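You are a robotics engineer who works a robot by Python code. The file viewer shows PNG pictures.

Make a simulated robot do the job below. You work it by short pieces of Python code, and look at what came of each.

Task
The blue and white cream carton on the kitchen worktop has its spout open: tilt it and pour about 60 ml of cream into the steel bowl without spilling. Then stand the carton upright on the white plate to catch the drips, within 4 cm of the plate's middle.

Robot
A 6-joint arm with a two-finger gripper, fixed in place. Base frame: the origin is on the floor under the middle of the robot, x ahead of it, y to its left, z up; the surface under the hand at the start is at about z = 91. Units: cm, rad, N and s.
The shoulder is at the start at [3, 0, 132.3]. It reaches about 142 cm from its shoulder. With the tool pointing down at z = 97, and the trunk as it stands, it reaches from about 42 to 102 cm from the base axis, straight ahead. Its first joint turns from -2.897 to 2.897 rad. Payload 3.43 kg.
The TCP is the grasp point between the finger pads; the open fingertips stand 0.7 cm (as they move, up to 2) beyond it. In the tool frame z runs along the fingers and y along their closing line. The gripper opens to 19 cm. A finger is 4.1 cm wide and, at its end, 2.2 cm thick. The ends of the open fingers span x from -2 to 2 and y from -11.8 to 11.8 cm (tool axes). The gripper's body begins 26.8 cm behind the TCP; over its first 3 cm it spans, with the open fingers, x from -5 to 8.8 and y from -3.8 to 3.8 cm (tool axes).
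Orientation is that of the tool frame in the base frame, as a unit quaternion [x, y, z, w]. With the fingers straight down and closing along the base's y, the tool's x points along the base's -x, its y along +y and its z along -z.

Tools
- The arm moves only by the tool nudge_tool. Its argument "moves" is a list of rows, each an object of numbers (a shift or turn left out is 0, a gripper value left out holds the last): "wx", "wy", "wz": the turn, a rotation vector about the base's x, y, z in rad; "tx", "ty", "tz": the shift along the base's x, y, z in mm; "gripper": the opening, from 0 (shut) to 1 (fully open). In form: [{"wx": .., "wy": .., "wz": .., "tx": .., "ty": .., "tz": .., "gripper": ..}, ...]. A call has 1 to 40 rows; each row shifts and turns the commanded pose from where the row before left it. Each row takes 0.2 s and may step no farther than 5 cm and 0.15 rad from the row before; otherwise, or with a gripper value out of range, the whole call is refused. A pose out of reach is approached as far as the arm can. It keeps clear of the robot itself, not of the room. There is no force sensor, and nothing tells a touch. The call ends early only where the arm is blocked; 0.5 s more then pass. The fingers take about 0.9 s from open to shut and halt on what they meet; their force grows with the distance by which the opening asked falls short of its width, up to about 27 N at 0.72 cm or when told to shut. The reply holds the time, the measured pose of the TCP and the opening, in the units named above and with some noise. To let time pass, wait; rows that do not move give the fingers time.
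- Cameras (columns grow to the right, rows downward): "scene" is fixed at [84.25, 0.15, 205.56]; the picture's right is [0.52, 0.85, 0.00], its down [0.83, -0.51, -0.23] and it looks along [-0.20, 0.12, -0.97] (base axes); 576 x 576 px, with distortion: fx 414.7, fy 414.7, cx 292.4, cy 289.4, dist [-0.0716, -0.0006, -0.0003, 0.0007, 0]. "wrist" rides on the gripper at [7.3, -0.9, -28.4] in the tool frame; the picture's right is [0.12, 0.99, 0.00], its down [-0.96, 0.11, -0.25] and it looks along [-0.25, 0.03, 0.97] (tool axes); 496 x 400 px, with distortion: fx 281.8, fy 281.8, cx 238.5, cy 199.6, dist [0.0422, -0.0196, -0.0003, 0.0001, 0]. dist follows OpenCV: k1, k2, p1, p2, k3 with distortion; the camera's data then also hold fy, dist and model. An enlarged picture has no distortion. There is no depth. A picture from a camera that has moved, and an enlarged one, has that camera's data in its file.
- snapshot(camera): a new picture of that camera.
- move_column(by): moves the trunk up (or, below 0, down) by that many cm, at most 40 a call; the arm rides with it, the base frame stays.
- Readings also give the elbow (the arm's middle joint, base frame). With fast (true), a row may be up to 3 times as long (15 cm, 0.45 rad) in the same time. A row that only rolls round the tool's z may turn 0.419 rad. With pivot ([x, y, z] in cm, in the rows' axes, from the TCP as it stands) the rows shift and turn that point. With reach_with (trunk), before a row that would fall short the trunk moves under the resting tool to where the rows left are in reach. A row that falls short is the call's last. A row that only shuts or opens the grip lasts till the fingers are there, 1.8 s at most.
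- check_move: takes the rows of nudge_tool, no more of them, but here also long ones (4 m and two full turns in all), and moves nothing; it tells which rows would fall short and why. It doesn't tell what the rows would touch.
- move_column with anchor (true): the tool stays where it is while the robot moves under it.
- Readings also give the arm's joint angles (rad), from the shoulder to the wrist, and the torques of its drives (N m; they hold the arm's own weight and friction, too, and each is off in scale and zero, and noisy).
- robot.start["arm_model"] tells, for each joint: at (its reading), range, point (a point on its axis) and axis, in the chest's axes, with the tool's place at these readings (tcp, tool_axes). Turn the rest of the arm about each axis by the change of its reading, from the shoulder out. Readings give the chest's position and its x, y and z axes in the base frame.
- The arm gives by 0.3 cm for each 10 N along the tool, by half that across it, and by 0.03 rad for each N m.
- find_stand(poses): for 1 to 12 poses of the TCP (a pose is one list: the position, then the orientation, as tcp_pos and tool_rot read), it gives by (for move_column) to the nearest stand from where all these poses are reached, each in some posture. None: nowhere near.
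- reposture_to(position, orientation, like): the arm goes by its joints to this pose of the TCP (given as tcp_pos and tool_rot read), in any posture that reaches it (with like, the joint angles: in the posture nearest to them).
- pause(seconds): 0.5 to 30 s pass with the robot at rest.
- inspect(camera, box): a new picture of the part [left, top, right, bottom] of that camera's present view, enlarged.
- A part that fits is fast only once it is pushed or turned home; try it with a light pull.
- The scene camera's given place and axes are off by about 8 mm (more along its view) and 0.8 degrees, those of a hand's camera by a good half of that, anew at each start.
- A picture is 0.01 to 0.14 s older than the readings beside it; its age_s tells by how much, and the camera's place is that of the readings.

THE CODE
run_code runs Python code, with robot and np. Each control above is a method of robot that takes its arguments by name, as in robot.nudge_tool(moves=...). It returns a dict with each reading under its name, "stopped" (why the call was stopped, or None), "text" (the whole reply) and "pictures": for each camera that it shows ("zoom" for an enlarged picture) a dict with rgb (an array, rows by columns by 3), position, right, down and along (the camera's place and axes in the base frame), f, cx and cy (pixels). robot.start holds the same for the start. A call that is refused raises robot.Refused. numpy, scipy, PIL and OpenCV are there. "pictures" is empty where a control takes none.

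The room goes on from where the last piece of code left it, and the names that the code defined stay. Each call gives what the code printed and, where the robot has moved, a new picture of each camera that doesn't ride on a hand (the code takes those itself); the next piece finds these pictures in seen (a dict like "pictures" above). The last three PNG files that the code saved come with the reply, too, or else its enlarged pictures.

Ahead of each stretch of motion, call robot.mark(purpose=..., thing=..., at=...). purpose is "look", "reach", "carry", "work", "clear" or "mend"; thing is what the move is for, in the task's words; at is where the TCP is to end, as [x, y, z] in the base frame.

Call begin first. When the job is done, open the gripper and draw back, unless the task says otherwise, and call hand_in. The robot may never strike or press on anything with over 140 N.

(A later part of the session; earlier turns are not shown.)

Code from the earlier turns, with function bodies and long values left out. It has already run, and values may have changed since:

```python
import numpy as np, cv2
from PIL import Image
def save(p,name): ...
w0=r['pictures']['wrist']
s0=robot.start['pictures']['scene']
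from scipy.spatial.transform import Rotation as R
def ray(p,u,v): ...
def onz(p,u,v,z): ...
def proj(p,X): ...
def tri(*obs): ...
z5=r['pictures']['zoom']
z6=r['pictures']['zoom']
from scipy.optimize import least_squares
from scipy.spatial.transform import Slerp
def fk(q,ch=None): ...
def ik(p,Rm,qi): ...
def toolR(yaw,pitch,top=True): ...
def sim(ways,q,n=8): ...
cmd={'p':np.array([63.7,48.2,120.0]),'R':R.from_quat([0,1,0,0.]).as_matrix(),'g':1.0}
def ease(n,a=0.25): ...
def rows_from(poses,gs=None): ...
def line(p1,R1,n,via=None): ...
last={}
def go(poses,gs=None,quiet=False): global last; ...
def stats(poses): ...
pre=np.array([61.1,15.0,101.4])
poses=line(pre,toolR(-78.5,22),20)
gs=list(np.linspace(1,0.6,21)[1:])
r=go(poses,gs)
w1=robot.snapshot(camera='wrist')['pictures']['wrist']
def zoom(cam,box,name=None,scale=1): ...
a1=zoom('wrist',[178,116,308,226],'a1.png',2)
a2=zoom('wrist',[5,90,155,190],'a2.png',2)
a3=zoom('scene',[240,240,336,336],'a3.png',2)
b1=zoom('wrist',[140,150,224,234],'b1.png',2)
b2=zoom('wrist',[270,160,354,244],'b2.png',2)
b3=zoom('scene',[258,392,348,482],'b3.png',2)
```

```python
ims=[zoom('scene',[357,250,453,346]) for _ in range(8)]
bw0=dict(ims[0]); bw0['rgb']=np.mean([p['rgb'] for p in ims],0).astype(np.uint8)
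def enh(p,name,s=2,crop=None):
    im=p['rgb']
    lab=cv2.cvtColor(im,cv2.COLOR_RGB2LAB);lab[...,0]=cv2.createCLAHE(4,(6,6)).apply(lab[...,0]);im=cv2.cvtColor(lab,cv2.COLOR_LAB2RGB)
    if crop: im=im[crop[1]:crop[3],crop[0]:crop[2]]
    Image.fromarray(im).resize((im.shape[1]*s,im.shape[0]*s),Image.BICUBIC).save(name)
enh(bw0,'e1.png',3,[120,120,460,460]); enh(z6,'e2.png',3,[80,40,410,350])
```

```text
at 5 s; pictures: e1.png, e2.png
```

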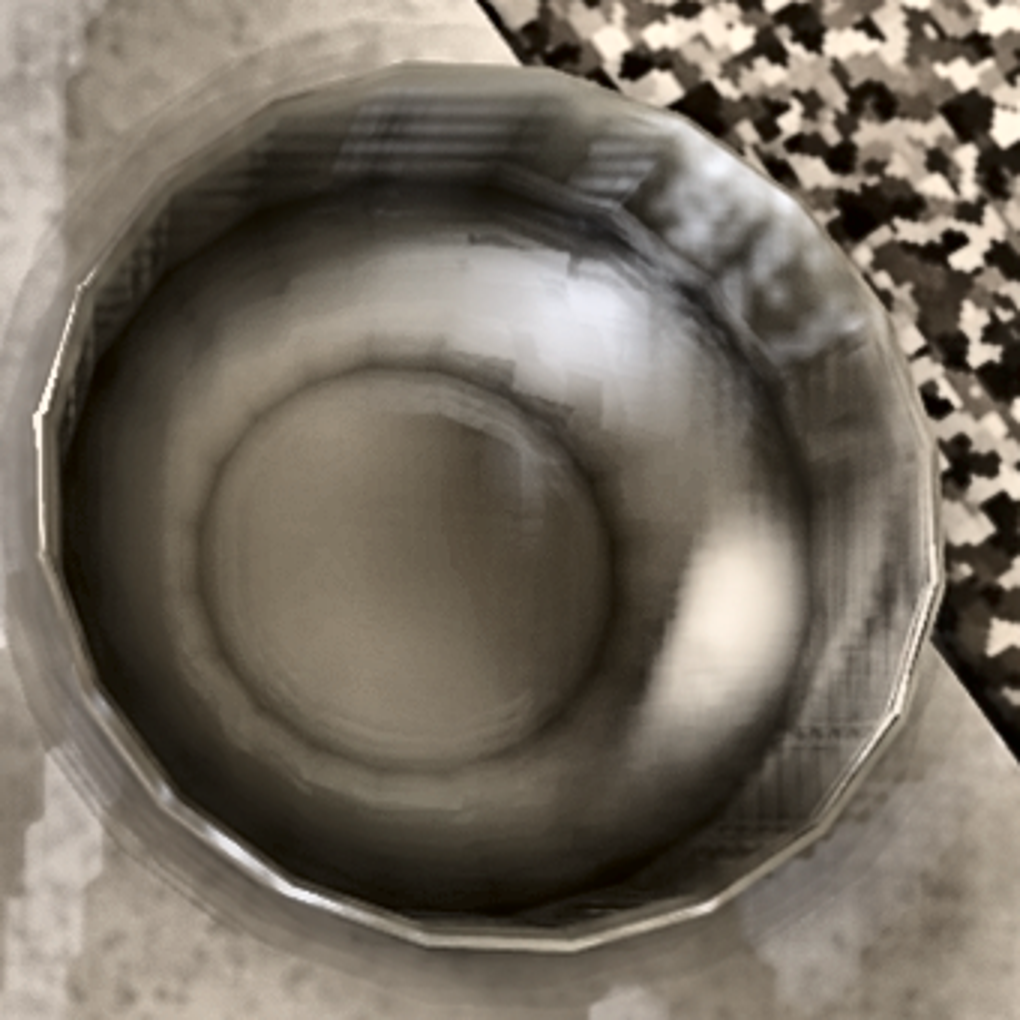

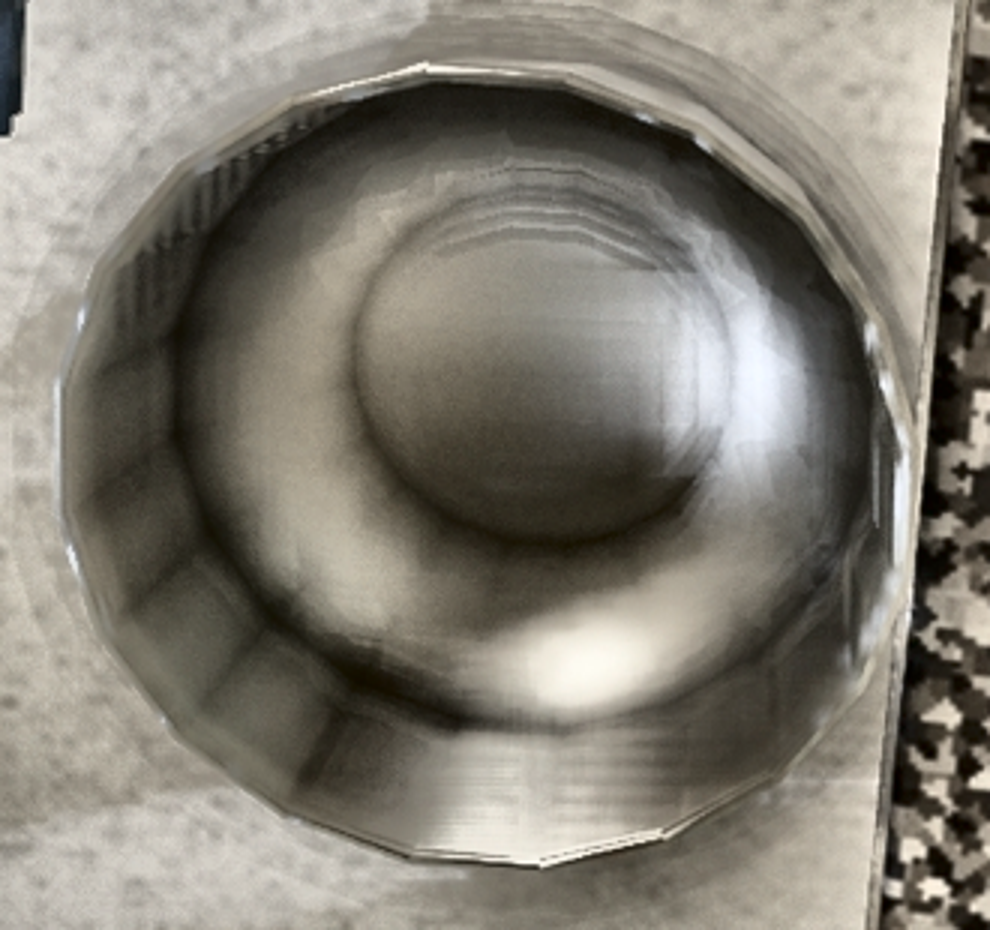

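```python
def h2(l): return [((u+.5)/2-.5,(v+.5)/2-.5) for u,v in l]
def h3(l,o): return [((u+.5)/3-.5+o[0],(v+.5)/3-.5+o[1]) for u,v in l]
Rt1=R.from_quat(last['tool_rot']).as_matrix(); pt1=np.array(last['tcp_pos'])
def cam_axes(p): return np.stack([p['right'],p['down'],p['along']],1)
def corr(p,kind,x):
    q=dict(p);A=cam_axes(p)
    c=x[0:6] if kind=='s' else x[6:12]
    q['position']=np.asarray(p['position'])+A@c[:3]
    A2=A@R.from_rotvec(np.radians(c[3:6])).as_matrix()
    q['right'],q['down'],q['along']=A2.T
    return q
circ={
 'rim':[(bw0,'s',h3([(402,62),(548,68),(682,117),(887,311),(935,445),(942,586),(900,717),(826,834),(715,911),(578,952),(425,948),(287,897),(43,556),(36,412),(80,286),(163,185),(275,100)],(120,120))),
        (z6,'w',h3([(427,62),(567,74),(700,128),(810,210),(880,322),(912,455),(780,778),(665,838),(543,868),(412,860),(285,815),(172,732),(97,630),(58,510),(54,385),(92,265),(178,165),(293,98)],(80,40)))],
 'bot':[(bw0,'s',h3([(203,555),(400,368),(613,570),(410,772),(262,418),(555,435),(560,710),(265,715)],(120,120))),
        (z6,'w',h3([(357,370),(540,183),(732,360),(545,543),(410,240),(680,240),(690,485),(410,492)],(80,40)))],
 'mid':[(bw0,'s',h3([(500,180),(620,222),(715,298),(782,393),(808,520),(803,650),(750,775),(660,860),(540,905),(380,185),(260,215),(160,285),(85,400),(68,520)],(120,120))),
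        (z6,'w',h3([(178,340),(178,440),(215,545),(272,615),(350,680),(460,727),(570,728),(680,700),(770,640),(835,565),(870,450),(210,235),(275,155)],(80,40)))],
 'blue':[(b3,'s',h2([(535,50),(430,69),(334,108),(247,174),(177,257),(125,354),(93,459),(87,569),(103,680),(141,784),(204,881),(284,959),(379,1014),(483,1046),(591,1053),(698,1033),(800,988),(888,918),(958,833),(1035,515),(1016,402),(973,301),(911,212),(830,138),(737,83)])),
        (a2,'w',h2([(100,435),(105,400),(135,366),(180,331),(240,302),(120,472),(165,502),(230,527),(310,543),(400,549),(500,545),(600,532),(690,510),(770,478),(830,443),(870,410),(887,380),(887,352),(873,320),(840,293),(560,241),(480,246),(400,259),(320,277),(640,243)]))],
 'well':[(b3,'s',h2([(247,535),(560,208),(874,540),(560,868),(340,305),(340,775),(780,775)])),
        (a2,'w',h2([(263,445),(300,390),(400,347),(500,327),(600,322),(700,338),(760,370),(776,405),(280,485)]))]}
names=['cx','cy','yaw','a','b','z0','H','hs','bx','by','rim_r','rim_z','bot_r','bot_z','mid_r','mid_z','px','py','blue_r','blue_z','well_r','well_z','fx','fy','fz','kx','ky']
init=[63.3,4.1,11.5,5,5.2,91,12.3,1.2,80,38.7,6.9,96,3.2,91.3,6,93,96,-4,10,93,6.5,91.7,1.7,5.7,-1.5,57.6,45.3]
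def cpt(m,sx,sy,z):
    c,s=np.cos(np.radians(m['yaw'])),np.sin(np.radians(m['yaw']))
    return np.array([m['cx']+c*sx*m['a']/2-s*sy*m['b']/2,m['cy']+s*sx*m['a']/2+c*sy*m['b']/2,m['z0']+z])
def res(x,verbose=False):
    m=dict(zip(names,x[12:]));out=[]
    def pt(p,k,X,uv,sig):
        q=corr(p,k,x);dist=np.linalg.norm(X-q['position']);e=(proj(q,X)[0]-np.array(uv))*dist/q['f']
        if verbose: print(k,X,e)
        out.extend(e/sig)
    H=m['H']
    for (sx,sy,z),ua,ub in [((1,1,H),(349,191),(449,812)),((-1,1,H),(653,219),(287,645)),((-1,-1,H),(641,95),(97,822)),((1,-1,H),(370,67),(262,991)),((0,0,H+m['hs']),(510,80),(272,803)),((1,1,0),(316,718),(465,918)),((-1,1,0),(564,741),None),((1,-1,0),None,(305,1067))]:
        X=cpt(m,sx,sy,z)
        if ua: pt(a1,'w',X,h2([ua])[0],.06)
        if ub: pt(a3,'s',X,h2([ub])[0],.06)
    pt(z5,'w',cpt(m,1,1,0),(198,286),.12);pt(z5,'w',cpt(m,-1,1,0),(163,159),.12)
    K=np.array([m['kx'],m['ky'],m['z0']]);pt(s0,'s',K,(375.3,229.8),.3);pt(w0,'w',K,(226.8,129.3),.3)
    F=lambda sx,sy: pt1+Rt1@np.array([sx*m['fx'],sy*m['fy'],m['fz']])
    pt(b1,'w',F(1,-1),h2([(507,238)])[0],.05);pt(b1,'w',F(-1,-1),h2([(487,604)])[0],.05)
    pt(b2,'w',F(1,1),h2([(398,265)])[0],.05);pt(b2,'w',F(-1,1),h2([(337,624)])[0],.05)
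    pt(a3,'s',F(1,1),h2([(541,203)])[0],.15);pt(a3,'s',F(-1,1),h2([(590,215)])[0],.15);pt(a3,'s',F(1,-1),h2([(893,567)])[0],.15)
    for n,obs in circ.items():
        c=np.array([m['bx'],m['by']]) if n in('rim','bot','mid') else np.array([m['px'],m['py']])
        for p,k,l in obs:
            q=corr(p,k,x);e=[np.linalg.norm(onz(q,u,v,m[n+'_z'])[:2]-c)-m[n+'_r'] for u,v in l]
            if verbose: print(n,k,np.array(e))
            out.extend(np.array(e)/(.12 if n!='mid' else .25))
    out.extend(x[0:3]/np.array([.5,.5,.8]));out.extend(x[3:6]/.5);out.extend(x[6:9]/.3);out.extend(x[9:12]/.3)
    out.append((m['z0']-91)/.6)
    return np.array(out)
sol=least_squares(res,np.r_[np.zeros(12),init]);XB=sol.x;M=dict(zip(names,XB[12:]))
sd=np.sqrt(np.diag(np.linalg.inv(sol.jac.T@sol.jac)))
print(XB[:12]);print({n:(round(float(v),2),round(float(s),2)) for n,v,s in zip(names,XB[12:],sd[12:])});_=res(XB,True)
```

```text
[-0.13  0.06 -0.08  0.18  0.    0.27  0.19  0.42  0.31 -0.25 -0.56  0.58]
{'cx': (63.31, 0.08), 'cy': (4.11, 0.21), 'yaw': (12.21, 0.35), 'a': (5.14, 0.04), 'b': (5.33, 0.05), 'z0': (91.28, 0.16), 'H': (11.9, 0.11), 'hs': (1.15, 0.07), 'bx': (79.87, 0.09), 'by': (38.43, 0.07), 'rim_r': (6.95, 0.04), 'rim_z': (96.32, 0.18), 'bot_r': (3.3, 0.03), 'bot_z': (91.34, 0.22), 'mid_r': (5.88, 0.07), 'mid_z': (93.45, 0.28), 'px': (95.36, 0.22), 'py': (-4.15, 0.18), 'blue_r': (9.87, 0.05), 'blue_z': (93.0, 0.14), 'well_r': (6.59, 0.05), 'well_z': (91.68, 0.15), 'fx': (1.87, 0.03), 'fy': (5.41, 0.05), 'fz': (-2.6, 0.2), 'kx': (58.05, 0.22), 'ky': (44.94, 0.24)}
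w [ 65.26   7.25 103.18] [ 0.04 -0.04]
s [ 65.26   7.25 103.18] [0.02 0.07]
w [ 60.23   6.17 103.18] [-0.07 -0.01]
s [ 60.23   6.17 103.18] [-0.09 -0.01]
w [ 61.36   0.96 103.18] [-0.06  0.01]
s [ 61.36   0.96 103.18] [ 0.01 -0.12]
w [ 66.39   2.04 103.18] [0.05 0.03]
s [ 66.39   2.04 103.18] [ 0.06 -0.01]
w [ 63.31   4.11 104.32] [-0.   -0.01]
s [ 63.31   4.11 104.32] [-0.04  0.05]
w [65.26  7.25 91.28] [0.01 0.  ]
s [65.26  7.25 91.28] [ 0.08 -0.12]
w [60.23  6.17 91.28] [0. 0.]
s [66.39  2.04 91.28] [-0.07  0.1 ]
w [65.26  7.25 91.28] [0.04 0.  ]
w [60.23  6.17 91.28] [0.   0.04]
s [58.05 44.94 91.28] [-0.05 -0.27]
w [58.05 44.94 91.28] [-0.11  0.22]
w [ 65.89  17.89 104.43] [0.   0.02]
w [ 65.62  19.27 100.97] [-0.01  0.03]
w [ 55.29  15.72 104.39] [ 0.   -0.02]
w [ 55.02  17.09 100.93] [ 0.02 -0.02]
s [ 55.29  15.72 104.39] [0.03 0.15]
s [ 55.02  17.09 100.93] [0.04 0.05]
s [ 65.89  17.89 104.43] [ 0.05 -0.02]
rim s [ 0.08  0.05  0.    0.02 -0.03 -0.02 -0.08  0.05  0.04  0.04  0.07  0.05
 -0.04  0.04  0.01 -0.08  0.05]
rim w [-0.   -0.02 -0.04  0.04 -0.03 -0.09  0.01 -0.08 -0.03 -0.01  0.    0.02
  0.01 -0.03  0.02  0.06 -0.01 -0.07]
bot s [-0.05 -0.01 -0.02 -0.01 -0.01  0.02 -0.07  0.07]
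bot w [-0.05  0.05 -0.01  0.02 -0.12  0.09  0.02  0.1 ]
mid s [ 0.11  0.16  0.14  0.12 -0.11 -0.08  0.01  0.03 -0.01 -0.08 -0.03 -0.
  0.03 -0.05]
mid w [-0.08 -0.06 -0.04 -0.1  -0.03  0.07 -0.03 -0.03 -0.05  0.04  0.03  0.01
  0.03]
blue s [ 0.02  0.01  0.05  0.01 -0.01 -0.01  0.03  0.01  0.01  0.02  0.02  0.04
  0.01  0.01  0.01  0.    0.02 -0.    0.02 -0.01  0.03  0.02  0.02  0.02
  0.07]
blue w [ 0.05  0.06 -0.07 -0.04 -0.06  0.03 -0.03 -0.01  0.02  0.01 -0.01  0.
 -0.03 -0.14 -0.16 -0.03  0.01 -0.01  0.08  0.1   0.07  0.01 -0.17 -0.18
  0.08]
well s [-0.   -0.   -0.01 -0.03 -0.04  0.03 -0.02]
well w [ 0.03  0.08 -0.04 -0.05  0.05  0.01 -0.03 -0.05  0.07]
at 5 s; pictures: none, as the robot has not moved
```

```python
def dirv(y): return np.array([np.cos(np.radians(y)),np.sin(np.radians(y)),0.])
YG=-77.8
pg=np.array([M['cx'],M['cy'],97.0])+0.3*dirv(YG)+np.array([0.08,-0.06,0])
poses=line(pg,toolR(YG,22),8)
gs=list(np.linspace(11.4,7.0,9)[1:]/19)
poses+= [poses[-1]]*2; gs+=[5.9/19,4.75/19]
r=go(poses,gs)
g1=zoom('wrist',[150,100,340,250],'g1.png',2)
g2=zoom('scene',[220,262,316,358],'g2.png',2)
```

```text
time: 7.9
tcp_pos: [63.28, 3.84, 97.18]
tool_rot: [0.646, -0.521, 0.434, 0.35]
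width: 5.47
joint angles: [-0.672, 1.101, 0.0, 1.824, -1.047, 1.288, -0.201]
joint torques: [-3.67, -53.09, 0.83, -7.06, -0.47, 1.83, 0.14]
elbow: [44.34, 32.89, 154.03]
joints allow a turn about the tool's z of: [3.142, -2.793]
trunk travel left (down, up): [-30.0, 14.0]
chest position: [0.16, 0.05, 132.15]
chest axes: [[1.0, 0.0001, -0.0009], [-0.0001, 1.0, -0.0001], [0.0009, 0.0001, 1.0]]
stopped None pos err [-0.17  0.09  0.18] rot err deg [0.21 0.04 0.03]
at 8 s; pictures: scene, g1.png, g2.png
```

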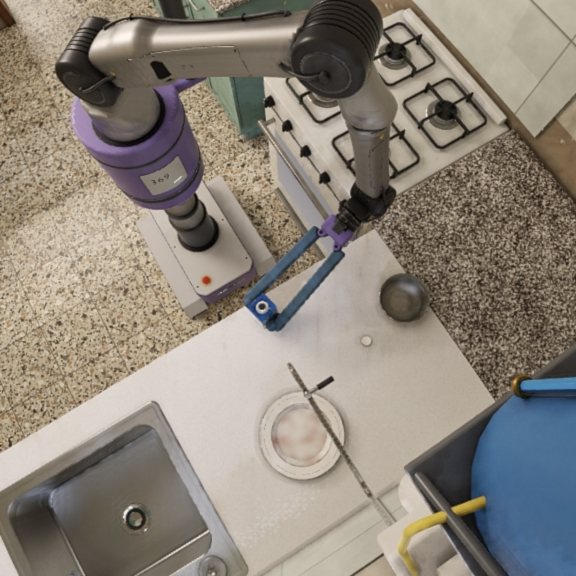

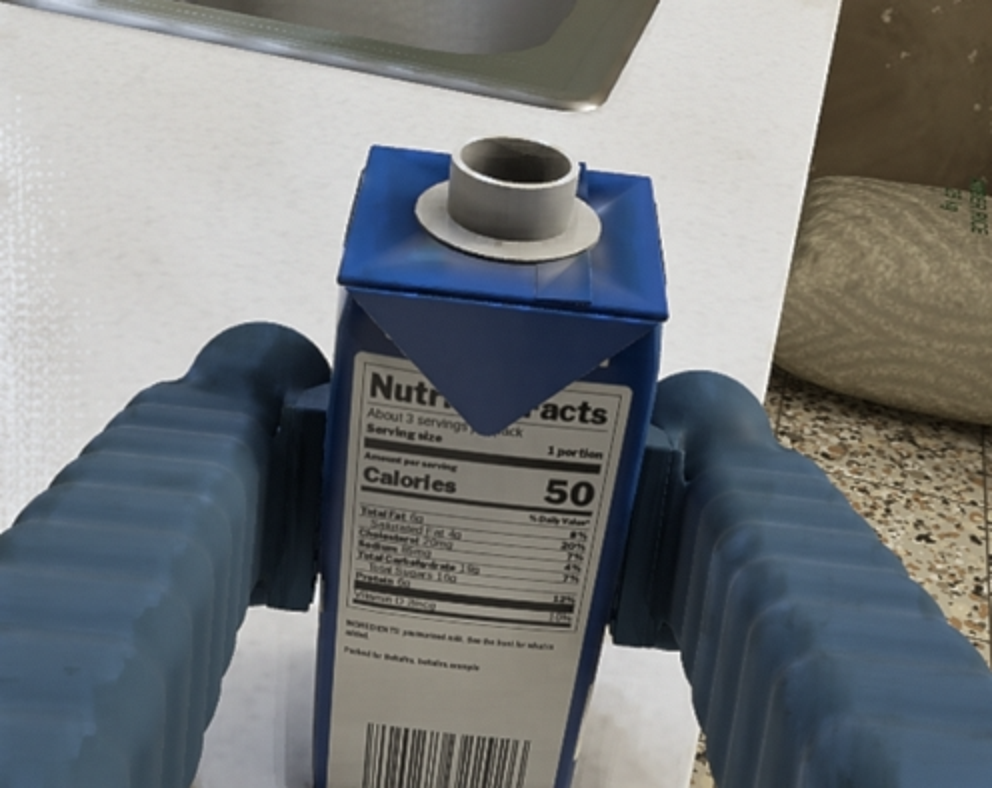

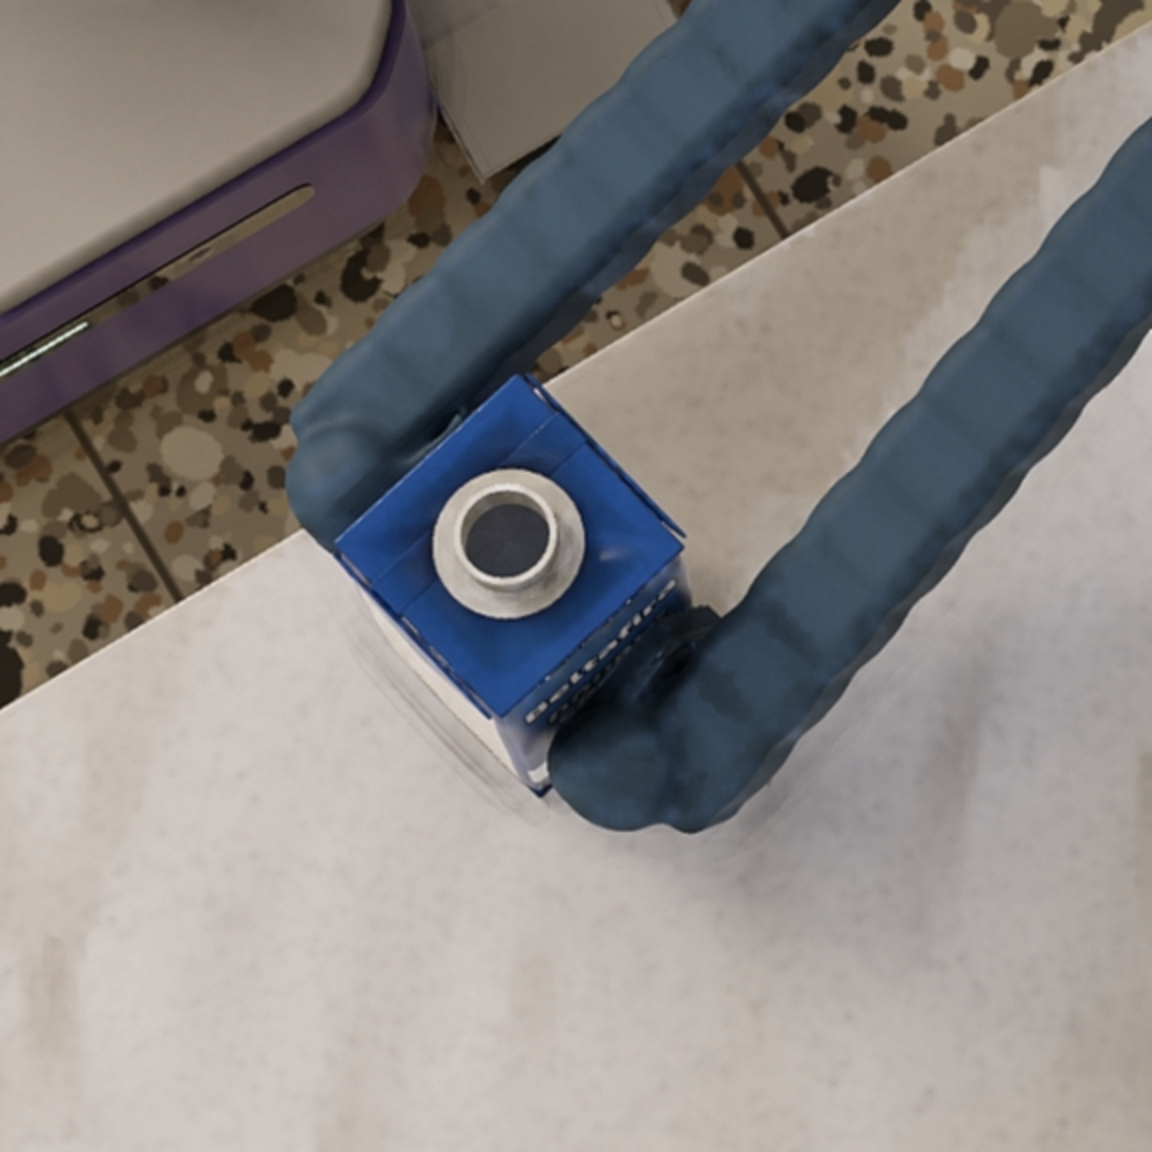

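```python
Rg=cmd['R'].copy(); pgm=np.array(last['tcp_pos'])
Cw=np.stack([dirv(YG),dirv(YG+90),[0,0,1.]],1)      # carton axes: forward, left, up
C0=np.array([M['cx'],M['cy'],M['z0']])
R_ct=Cw.T@Rg; p_ct=Cw.T@(pgm-C0); print(p_ct)
HL=M['H']+M['hs']; LIP=np.array([1.0,0,HL])
BC=np.array([M['bx'],M['by'],0]); YP=-45.; dP=dirv(YP)
def cartR(yaw,th): return R.from_euler('ZY',[yaw,th],degrees=True).as_matrix()
def pose_lip(L,yaw,th):
    C=cartR(yaw,th); return (np.array(L)+C@(p_ct-LIP),C@R_ct)
g=np.meshgrid(np.linspace(-2.85,2.85,9),np.linspace(-2.85,2.85,9),np.linspace(0,M['H'],25))
body=np.stack([a.ravel() for a in g],1)
g=np.meshgrid(np.linspace(-2.1,2.1,5),np.r_[-6,-4.5,-3,3,4.5,6],np.linspace(-10,2.1,13))
fing=np.stack([a.ravel() for a in g],1)@R_ct.T+p_ct
allp=np.r_[body,fing]
def clear(L,yaw,th):
    X=(allp-LIP)@cartR(yaw,th).T+L
    r=np.linalg.norm(X[:,:2]-BC[:2],axis=1);z=X[:,2]
    d=np.hypot(r-6.95,np.maximum(z-96.35,0))
    return min(d.min(),(z-91.25).min())
for th in range(0,111,10):
    for z in np.arange(96,116,.1):
        if all(clear(BC-2*dP+[0,0,z+k],YP,th)>1.6 for k in (0,.5,1,2,3,4)): break
    print(th,round(z,1))
def Vret(th,a=5.3,b=5.25,H=11.8,rl=.93,hs=1.15):
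    s=np.linspace(0,H,400);t=np.radians(th)
    return a*np.mean(np.clip(b/2-rl+(s+hs)/np.tan(t),0,b))*H
print([(t,round(Vret(t))) for t in range(40,101,4)])
```

```text
[ 0.25 -0.09  5.9 ]
0 111.0
10 110.5
20 110.4
30 110.2
40 107.6
50 105.0
60 103.2
70 101.9
80 100.8
90 99.8
100 99.1
110 98.5
[(40, 318), (44, 314), (48, 310), (52, 304), (56, 298), (60, 290), (64, 280), (68, 266), (72, 246), (76, 216), (80, 184), (84, 152), (88, 121), (92, 91), (96, 60), (100, 33)]
at 8 s; pictures: none, as the robot has not moved
```

```python
def zlip(th): return float(np.interp(th,[30,40,50,60,70,80,90,100,110],[110.3,107.8,105.2,103.4,102.0,100.9,100.0,99.3,98.8]))
def lipP(th): return BC-2*dP+np.array([0,0,zlip(th)])
def ss(x): x=np.clip(x,0,1); return x*x*(3-2*x)
def bez(P,u): return (1-u)**3*P[0]+3*u*(1-u)**2*P[1]+3*u*u*(1-u)*P[2]+u**3*P[3]
L0=cmd['p']-Cw@(p_ct-LIP); TH=42.
Lf=lipP(TH); Pb=[L0,L0+np.array([0,0,11.]),Lf+np.array([-1.5,-2,8.]),Lf]
poses=[]
for u in ease(26,.2):
    L=bez(Pb,u);th=TH*np.clip((u-.5)/.5,0,1)**1.5;yaw=YG+(YP-YG)*ss((u-.05)/.8)
    poses.append(pose_lip(L,yaw,th)); print(round(u,2),L,round(th,1),round(yaw),'r',round(np.linalg.norm((L-BC)[:2]),1),'clear',round(clear(L,yaw,th),1))
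print(stats(poses))
chk=poses+[pose_lip(lipP(t),YP,t) for t in range(48,105,6)]
print(robot.check_move(moves=rows_from(chk))['text'])
```

```text
0.0 [ 63.7    3.04 104.3 ] 0.0 -78 r 38.9 clear 0.0
0.02 [ 63.71   3.08 104.75] 0.0 -78 r 38.9 clear 0.5
0.04 [ 63.76   3.22 105.47] 0.0 -78 r 38.7 clear 1.2
0.07 [ 63.91   3.59 106.41] 0.0 -78 r 38.3 clear 2.1
0.12 [ 64.19   4.34 107.53] 0.0 -77 r 37.5 clear 3.2
0.16 [ 64.65   5.54 108.69] 0.0 -76 r 36.2 clear 4.4
0.21 [ 65.24   7.08 109.7 ] 0.0 -74 r 34.6 clear 5.4
0.26 [ 65.94   8.91 110.57] 0.0 -72 r 32.6 clear 6.3
0.31 [ 66.74  10.97 111.3 ] 0.0 -70 r 30.4 clear 7.0
0.36 [ 67.61  13.23 111.88] 0.0 -67 r 28.0 clear 7.6
0.4 [ 68.54  15.63 112.34] 0.0 -64 r 25.5 clear 8.0
0.45 [ 69.52  18.14 112.65] 0.0 -61 r 22.8 clear 8.4
0.5 [ 70.52  20.71 112.84] 0.0 -58 r 20.0 clear 8.5
0.55 [ 71.53  23.29 112.89] 1.3 -55 r 17.3 clear 7.1
0.6 [ 72.54  25.84 112.81] 3.6 -53 r 14.6 clear 5.2
0.64 [ 73.52  28.31 112.6 ] 6.5 -50 r 11.9 clear 3.8
0.69 [ 74.47  30.66 112.27] 10.0 -48 r 9.5 clear 2.8
0.74 [ 75.35  32.85 111.81] 14.0 -47 r 7.2 clear 2.4
0.79 [ 76.17  34.82 111.23] 18.4 -46 r 5.2 clear 1.9
0.84 [ 76.89  36.54 110.53] 23.2 -45 r 3.5 clear 1.5
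0.88 [ 77.51  37.95 109.72] 28.3 -45 r 2.4 clear 1.0
0.93 [ 77.94  38.89 108.92] 33.1 -45 r 2.0 clear 0.7
0.96 [ 78.21  39.43 108.23] 36.9 -45 r 1.9 clear 1.2
0.98 [ 78.36  39.7  107.71] 39.7 -45 r 2.0 clear 1.6
1.0 [ 78.44  39.81 107.39] 41.4 -45 r 2.0 clear 1.7
1.0 [ 78.46  39.84 107.28] 42.0 -45 r 2.0 clear 1.8
(np.float64(28.633210533386865), np.float64(0.08942707850864062))
every row is in reach
at 8 s; pictures: scene
```

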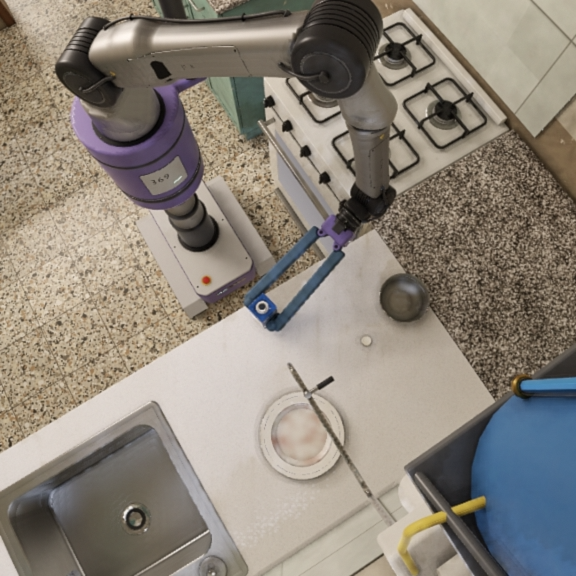

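```python
def zlip(th): return float(np.interp(th,[30,40,50,60,70,80,90,100,110],[110.6,108.2,105.5,103.6,102.1,101.0,100.1,99.4,98.9]))
Lf=lipP(TH); Pb=[L0,L0+np.array([0,0,9.]),Lf+np.array([-1.5,-2,11.5]),Lf]
poses=[];cl=[]
for u in ease(26,.2):
    L=bez(Pb,u);th=TH*np.clip((u-.5)/.5,0,1)**1.5;yaw=YG+(YP-YG)*ss((u-.05)/.8)
    poses.append(pose_lip(L,yaw,th)); cl.append(clear(L,yaw,th))
print(np.array(cl),stats(poses))
assert min(cl[4:])>1.6
robot.mark(purpose='carry',thing='cream carton to the steel bowl',at=[float(v) for v in poses[-1][0]])
r=go(poses); th_now=TH
w2=robot.snapshot(camera='wrist')['pictures']['wrist']; Image.fromarray(w2['rgb']).resize((992,800),Image.LANCZOS).save('w2.png')
c2=zoom('scene',[345,238,453,346],'c2.png',2)
```

```text
[-0.02  0.35  0.96  1.8   2.84  3.97  5.03  6.01  6.89  7.67  8.34  8.89
  9.3   7.66  6.1   4.98  4.22  3.88  3.43  2.89  2.26  1.66  1.7   1.95
  2.03  2.05] (np.float64(28.67564874555365), np.float64(0.08942707850864062))
time: 13.4
tcp_pos: [74.43, 43.85, 103.1]
tool_rot: [0.901, -0.372, 0.208, 0.085]
width: 5.47
joint angles: [-0.77, 0.862, 0.0, 1.44, -0.586, 0.916, -1.21]
joint torques: [-4.61, -58.53, 1.57, -14.71, -1.58, 0.26, 0.35]
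elbow: [36.36, 32.01, 166.06]
joints allow a turn about the tool's z of: [4.189, -1.745]
trunk travel left (down, up): [-30.0, 14.0]
chest position: [0.18, 0.05, 132.15]
chest axes: [[1.0, -0.0001, -0.001], [0.0001, 1.0, -0.0001], [0.001, 0.0001, 1.0]]
stopped None pos err [-0.19  0.3   0.25] rot err deg [ 0.09 -0.04  0.15]
at 13 s; pictures: scene, w2.png, c2.png
```

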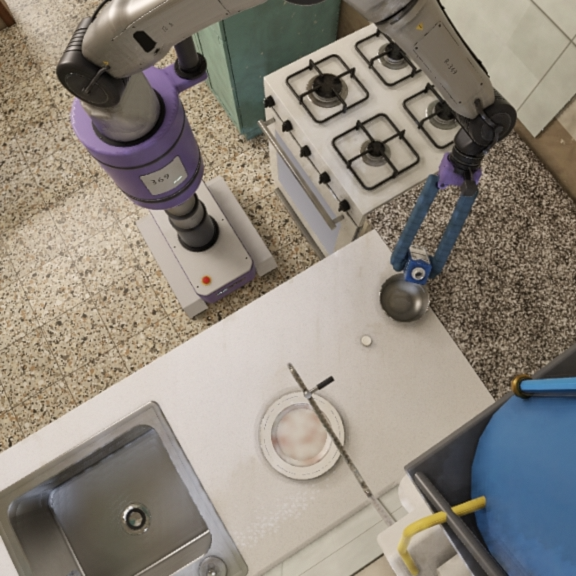

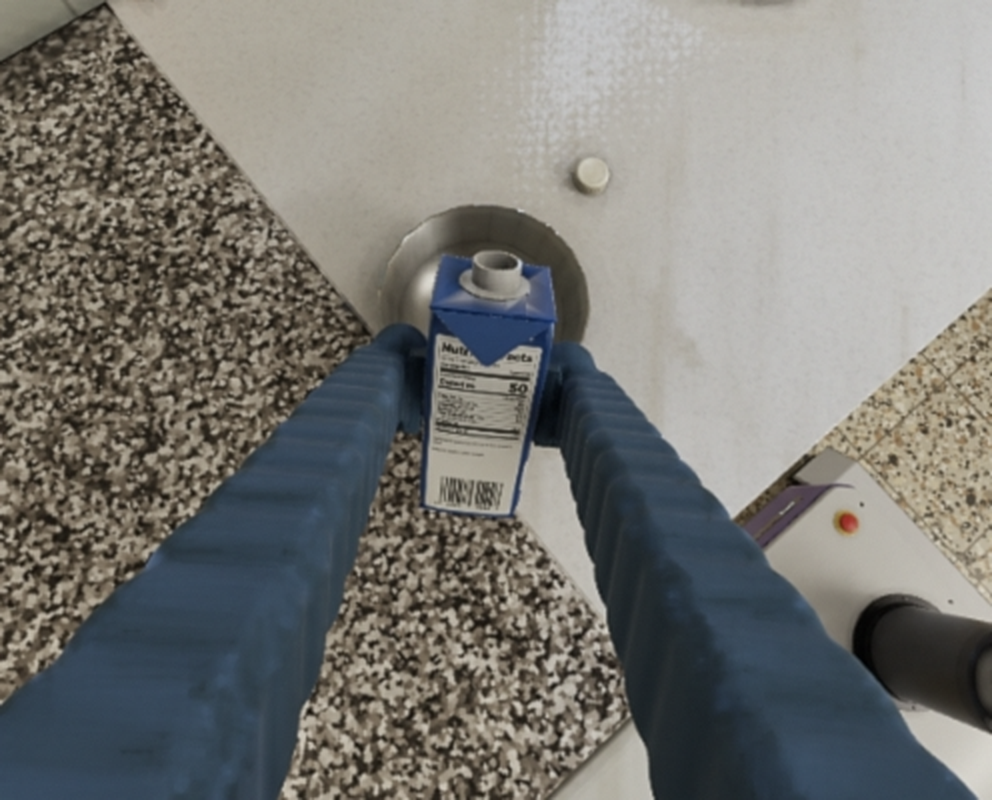

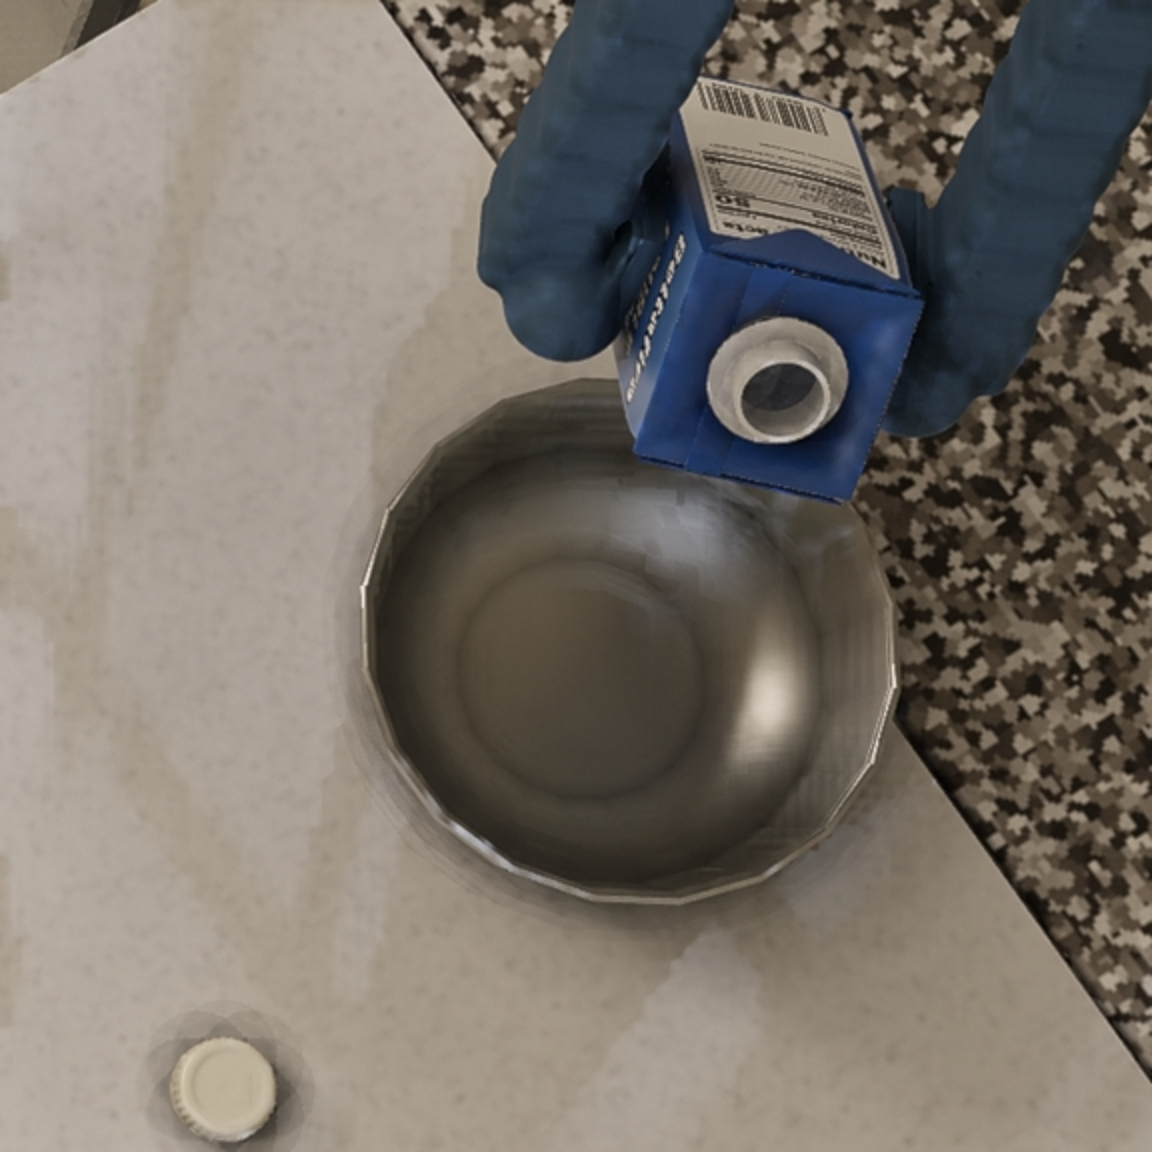

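```python
g3=zoom('wrist',[150,100,340,250],'g3.png',2)
cs=lambda p:corr(p,'s',XB); cw=lambda p:corr(p,'w',XB)
X,e=tri((cs(c2),392,200.5),(cw(w2),248.3,129.8));print('spout centre',X,e,'planned',Lf-cartR(YP,TH)@[1,0,0])
print('bowl rim in wrist',[round(float(np.linalg.norm((onz(cw(w2),u/2,v/2,M['rim_z'])-BC)[:2])),2) for u,v in [(480,205),(402,238),(379,285),(589,290),(560,228)]])
print('cap',tri((cs(c2),112,543),(cw(w2),296,86.5)))
```

```text
spout centre [ 77.71  40.43 108.57] [0.04, 0.04] planned [ 77.93  40.37 108.33]
bowl rim in wrist [6.76, 7.02, 7.08, 6.89, 7.21]
cap (array([83.92, 24.04, 91.8 ]), [0.06, 0.06])
at 13 s; pictures: g3.png
```

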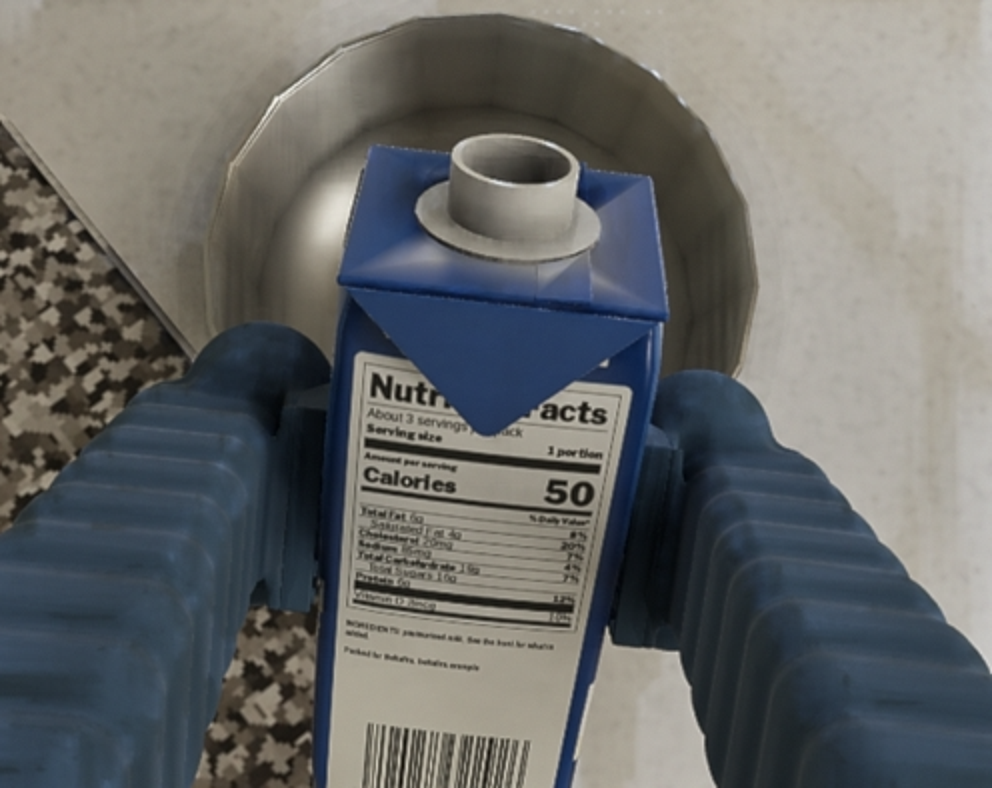

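```python
log=[]
def tilt(th1,n):
    global th_now
    ths=th_now+(th1-th_now)*(ease(n,.3) if n>2 else np.arange(1,n+1)/n)
    r=go([pose_lip(lipP(t),YP,t) for t in ths],quiet=True); th_now=th1
    C=R.from_quat(r['tool_rot']).as_matrix()@R_ct.T
    print('t',r['time'],'tilt cmd',th1,'meas',round(np.degrees(np.arccos(C[2,2])),2),'width',r['width'],'stopped',r['stopped'])
    return r
def look(tag=''):
    s=zoom('scene',[357,246,453,342],'ps.png',2); w=zoom('wrist',[165,55,325,182],'pw.png',2)
    log.append((last['time'],th_now,s,w)); return s,w
robot.mark(purpose='work',thing='pour cream into the steel bowl',at=[float(v) for v in pose_lip(lipP(78),YP,78)[0]])
tilt(58,8); s,w=look()
```

```text
t 15.3 tilt cmd 58 meas 57.96 width 5.47 stopped None
at 15 s; pictures: scene, ps.png, pw.png
```

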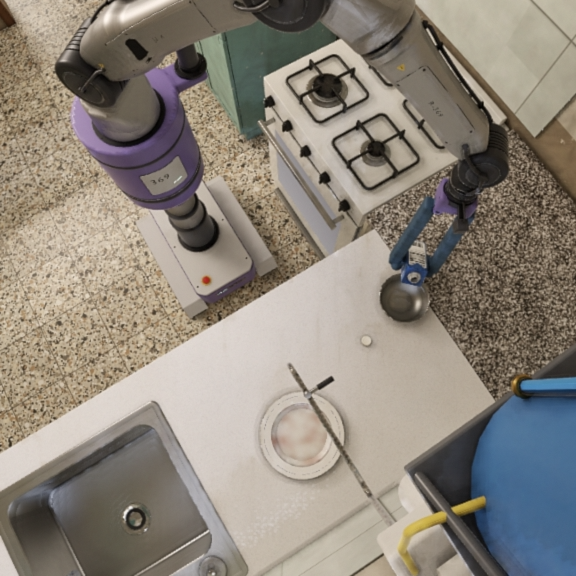

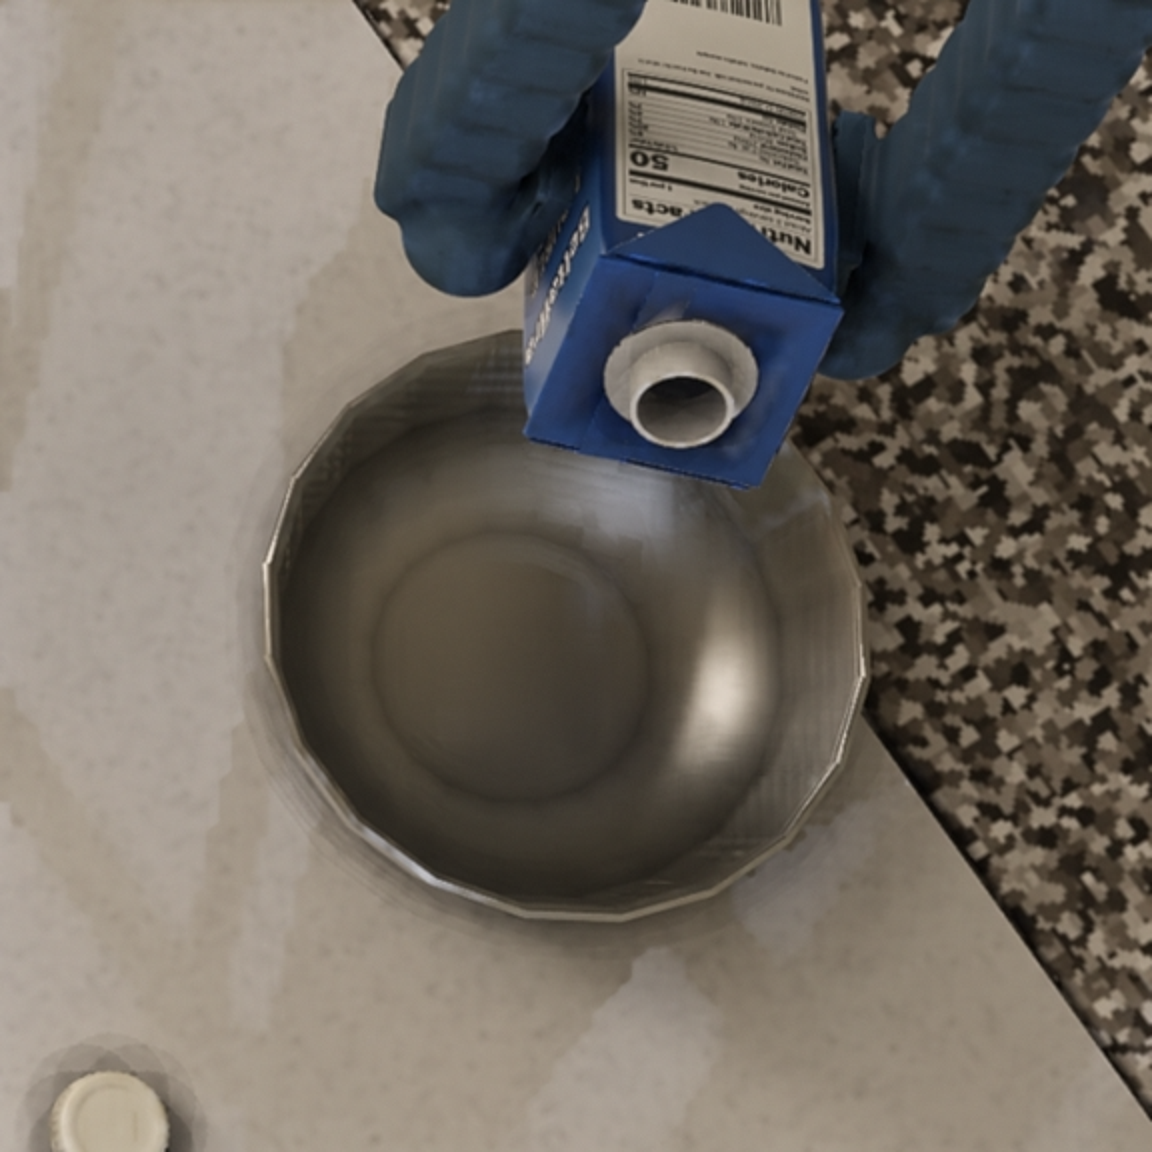

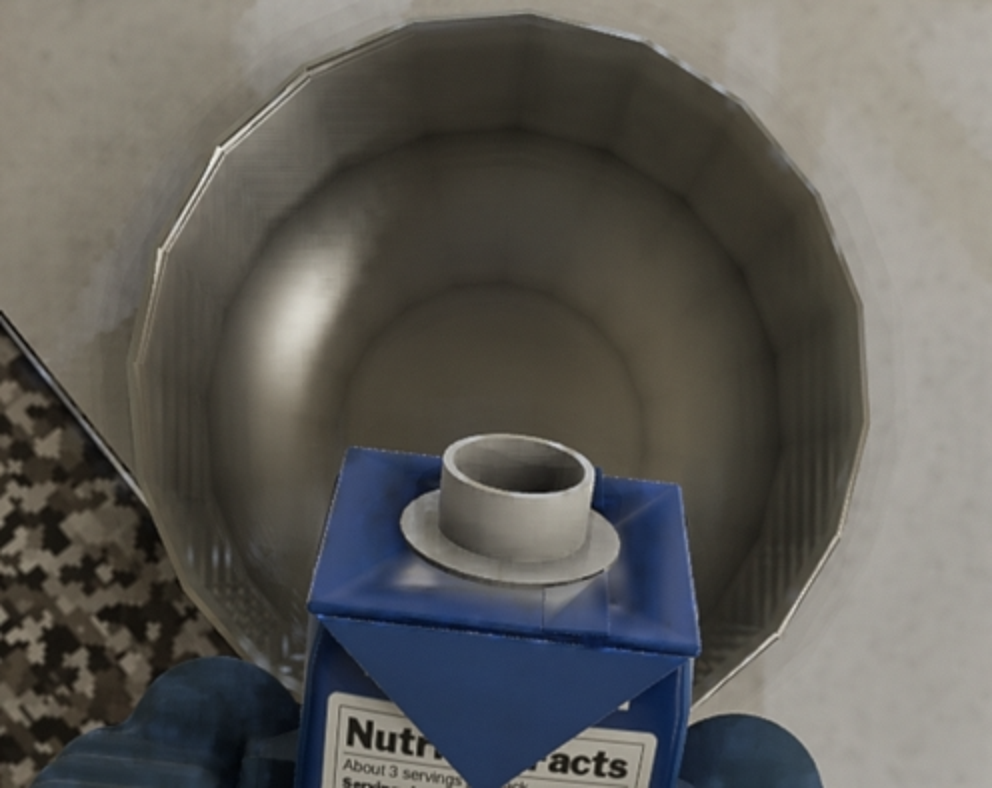

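```python
tilt(67,6); s,w=look()
```

```text
t 17.0 tilt cmd 67 meas 66.96 width 5.47 stopped None
at 18 s; pictures: scene, ps.png, pw.png
```

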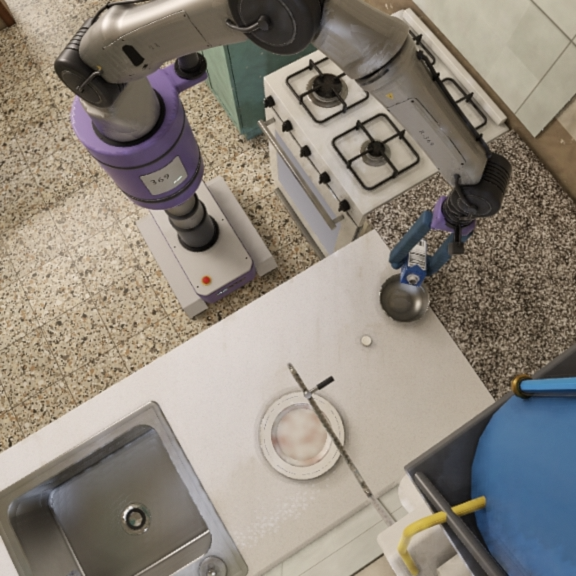

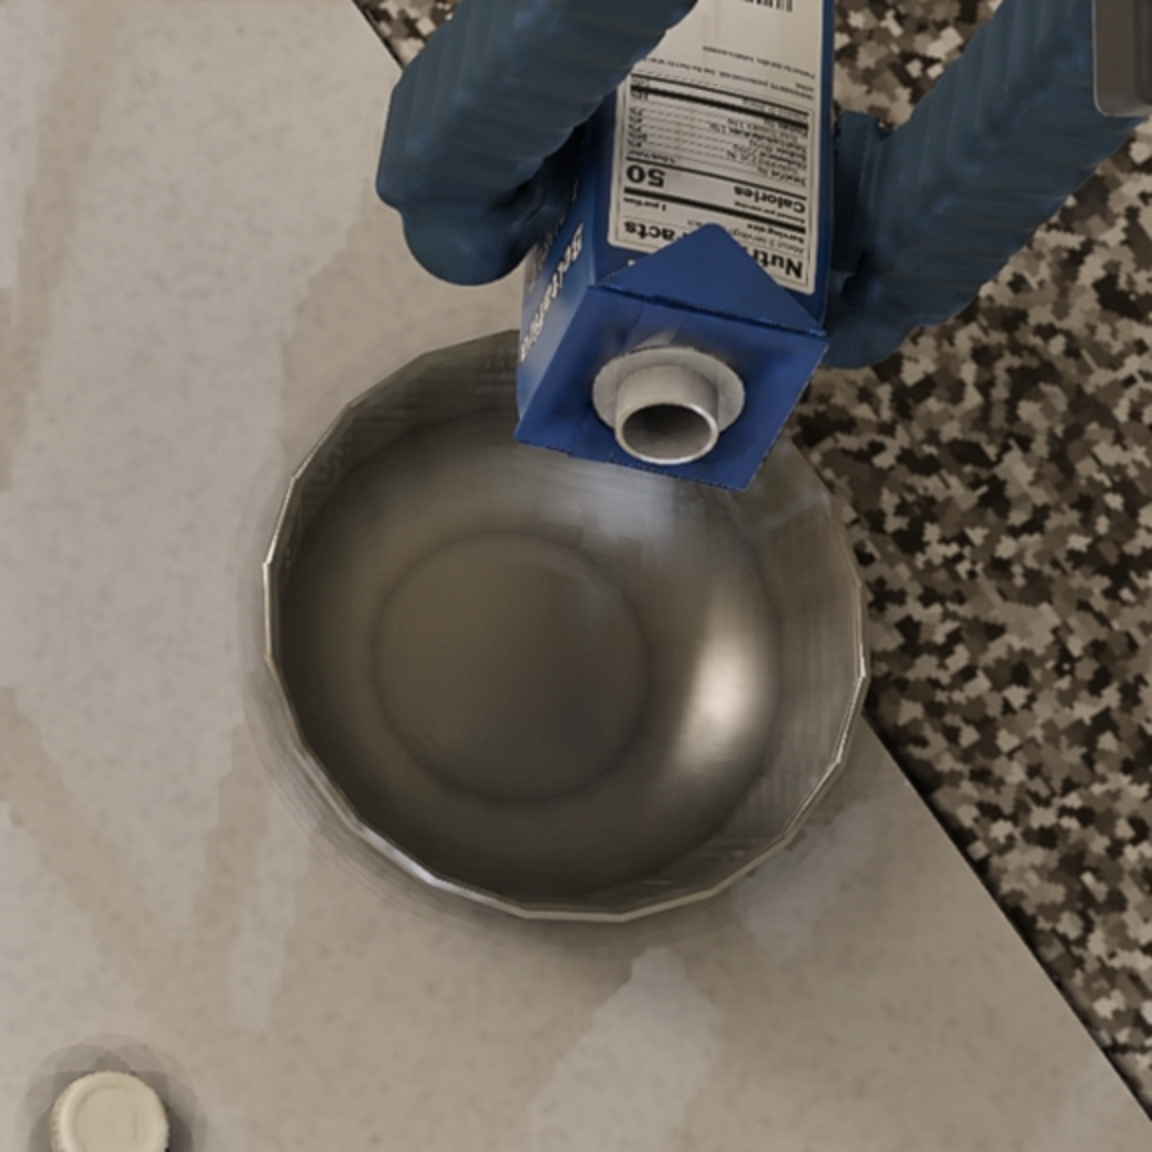

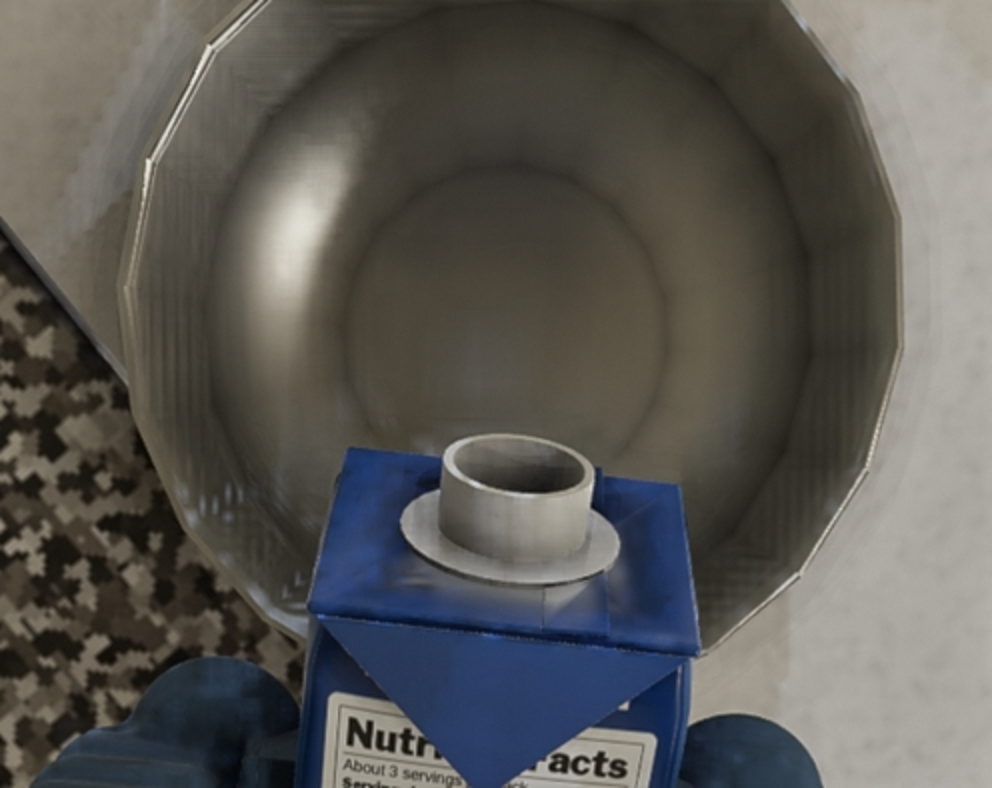

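```python
def look():
    s=zoom('scene',[357,246,453,342],'ps.png',2)
    Rm=cmd['R'];cam=dict(w2);Rw=R.from_quat(last['tool_rot']).as_matrix()
    cam['position']=np.array(last['tcp_pos'])+Rw@wc_p;cam['right'],cam['down'],cam['along']=(Rw@wc_R).T
    c=proj(cw(cam),BC+[0,0,94.5])[0]
    top=max(0,c[1]-76)
    w=zoom('wrist',[c[0]-95,top,c[0]+95,top+152],'pw.png',2)
    log.append((last['time'],th_now,s,w)); return s,w
wc_p=Rt1.T@(w1['position']-pt1); wc_R=Rt1.T@cam_axes(w1)
tilt(73,5); s,w=look()
```

```text
t 19.3 tilt cmd 73 meas 73.18 width 5.47 stopped None
at 20 s; pictures: scene, ps.png, pw.png
```

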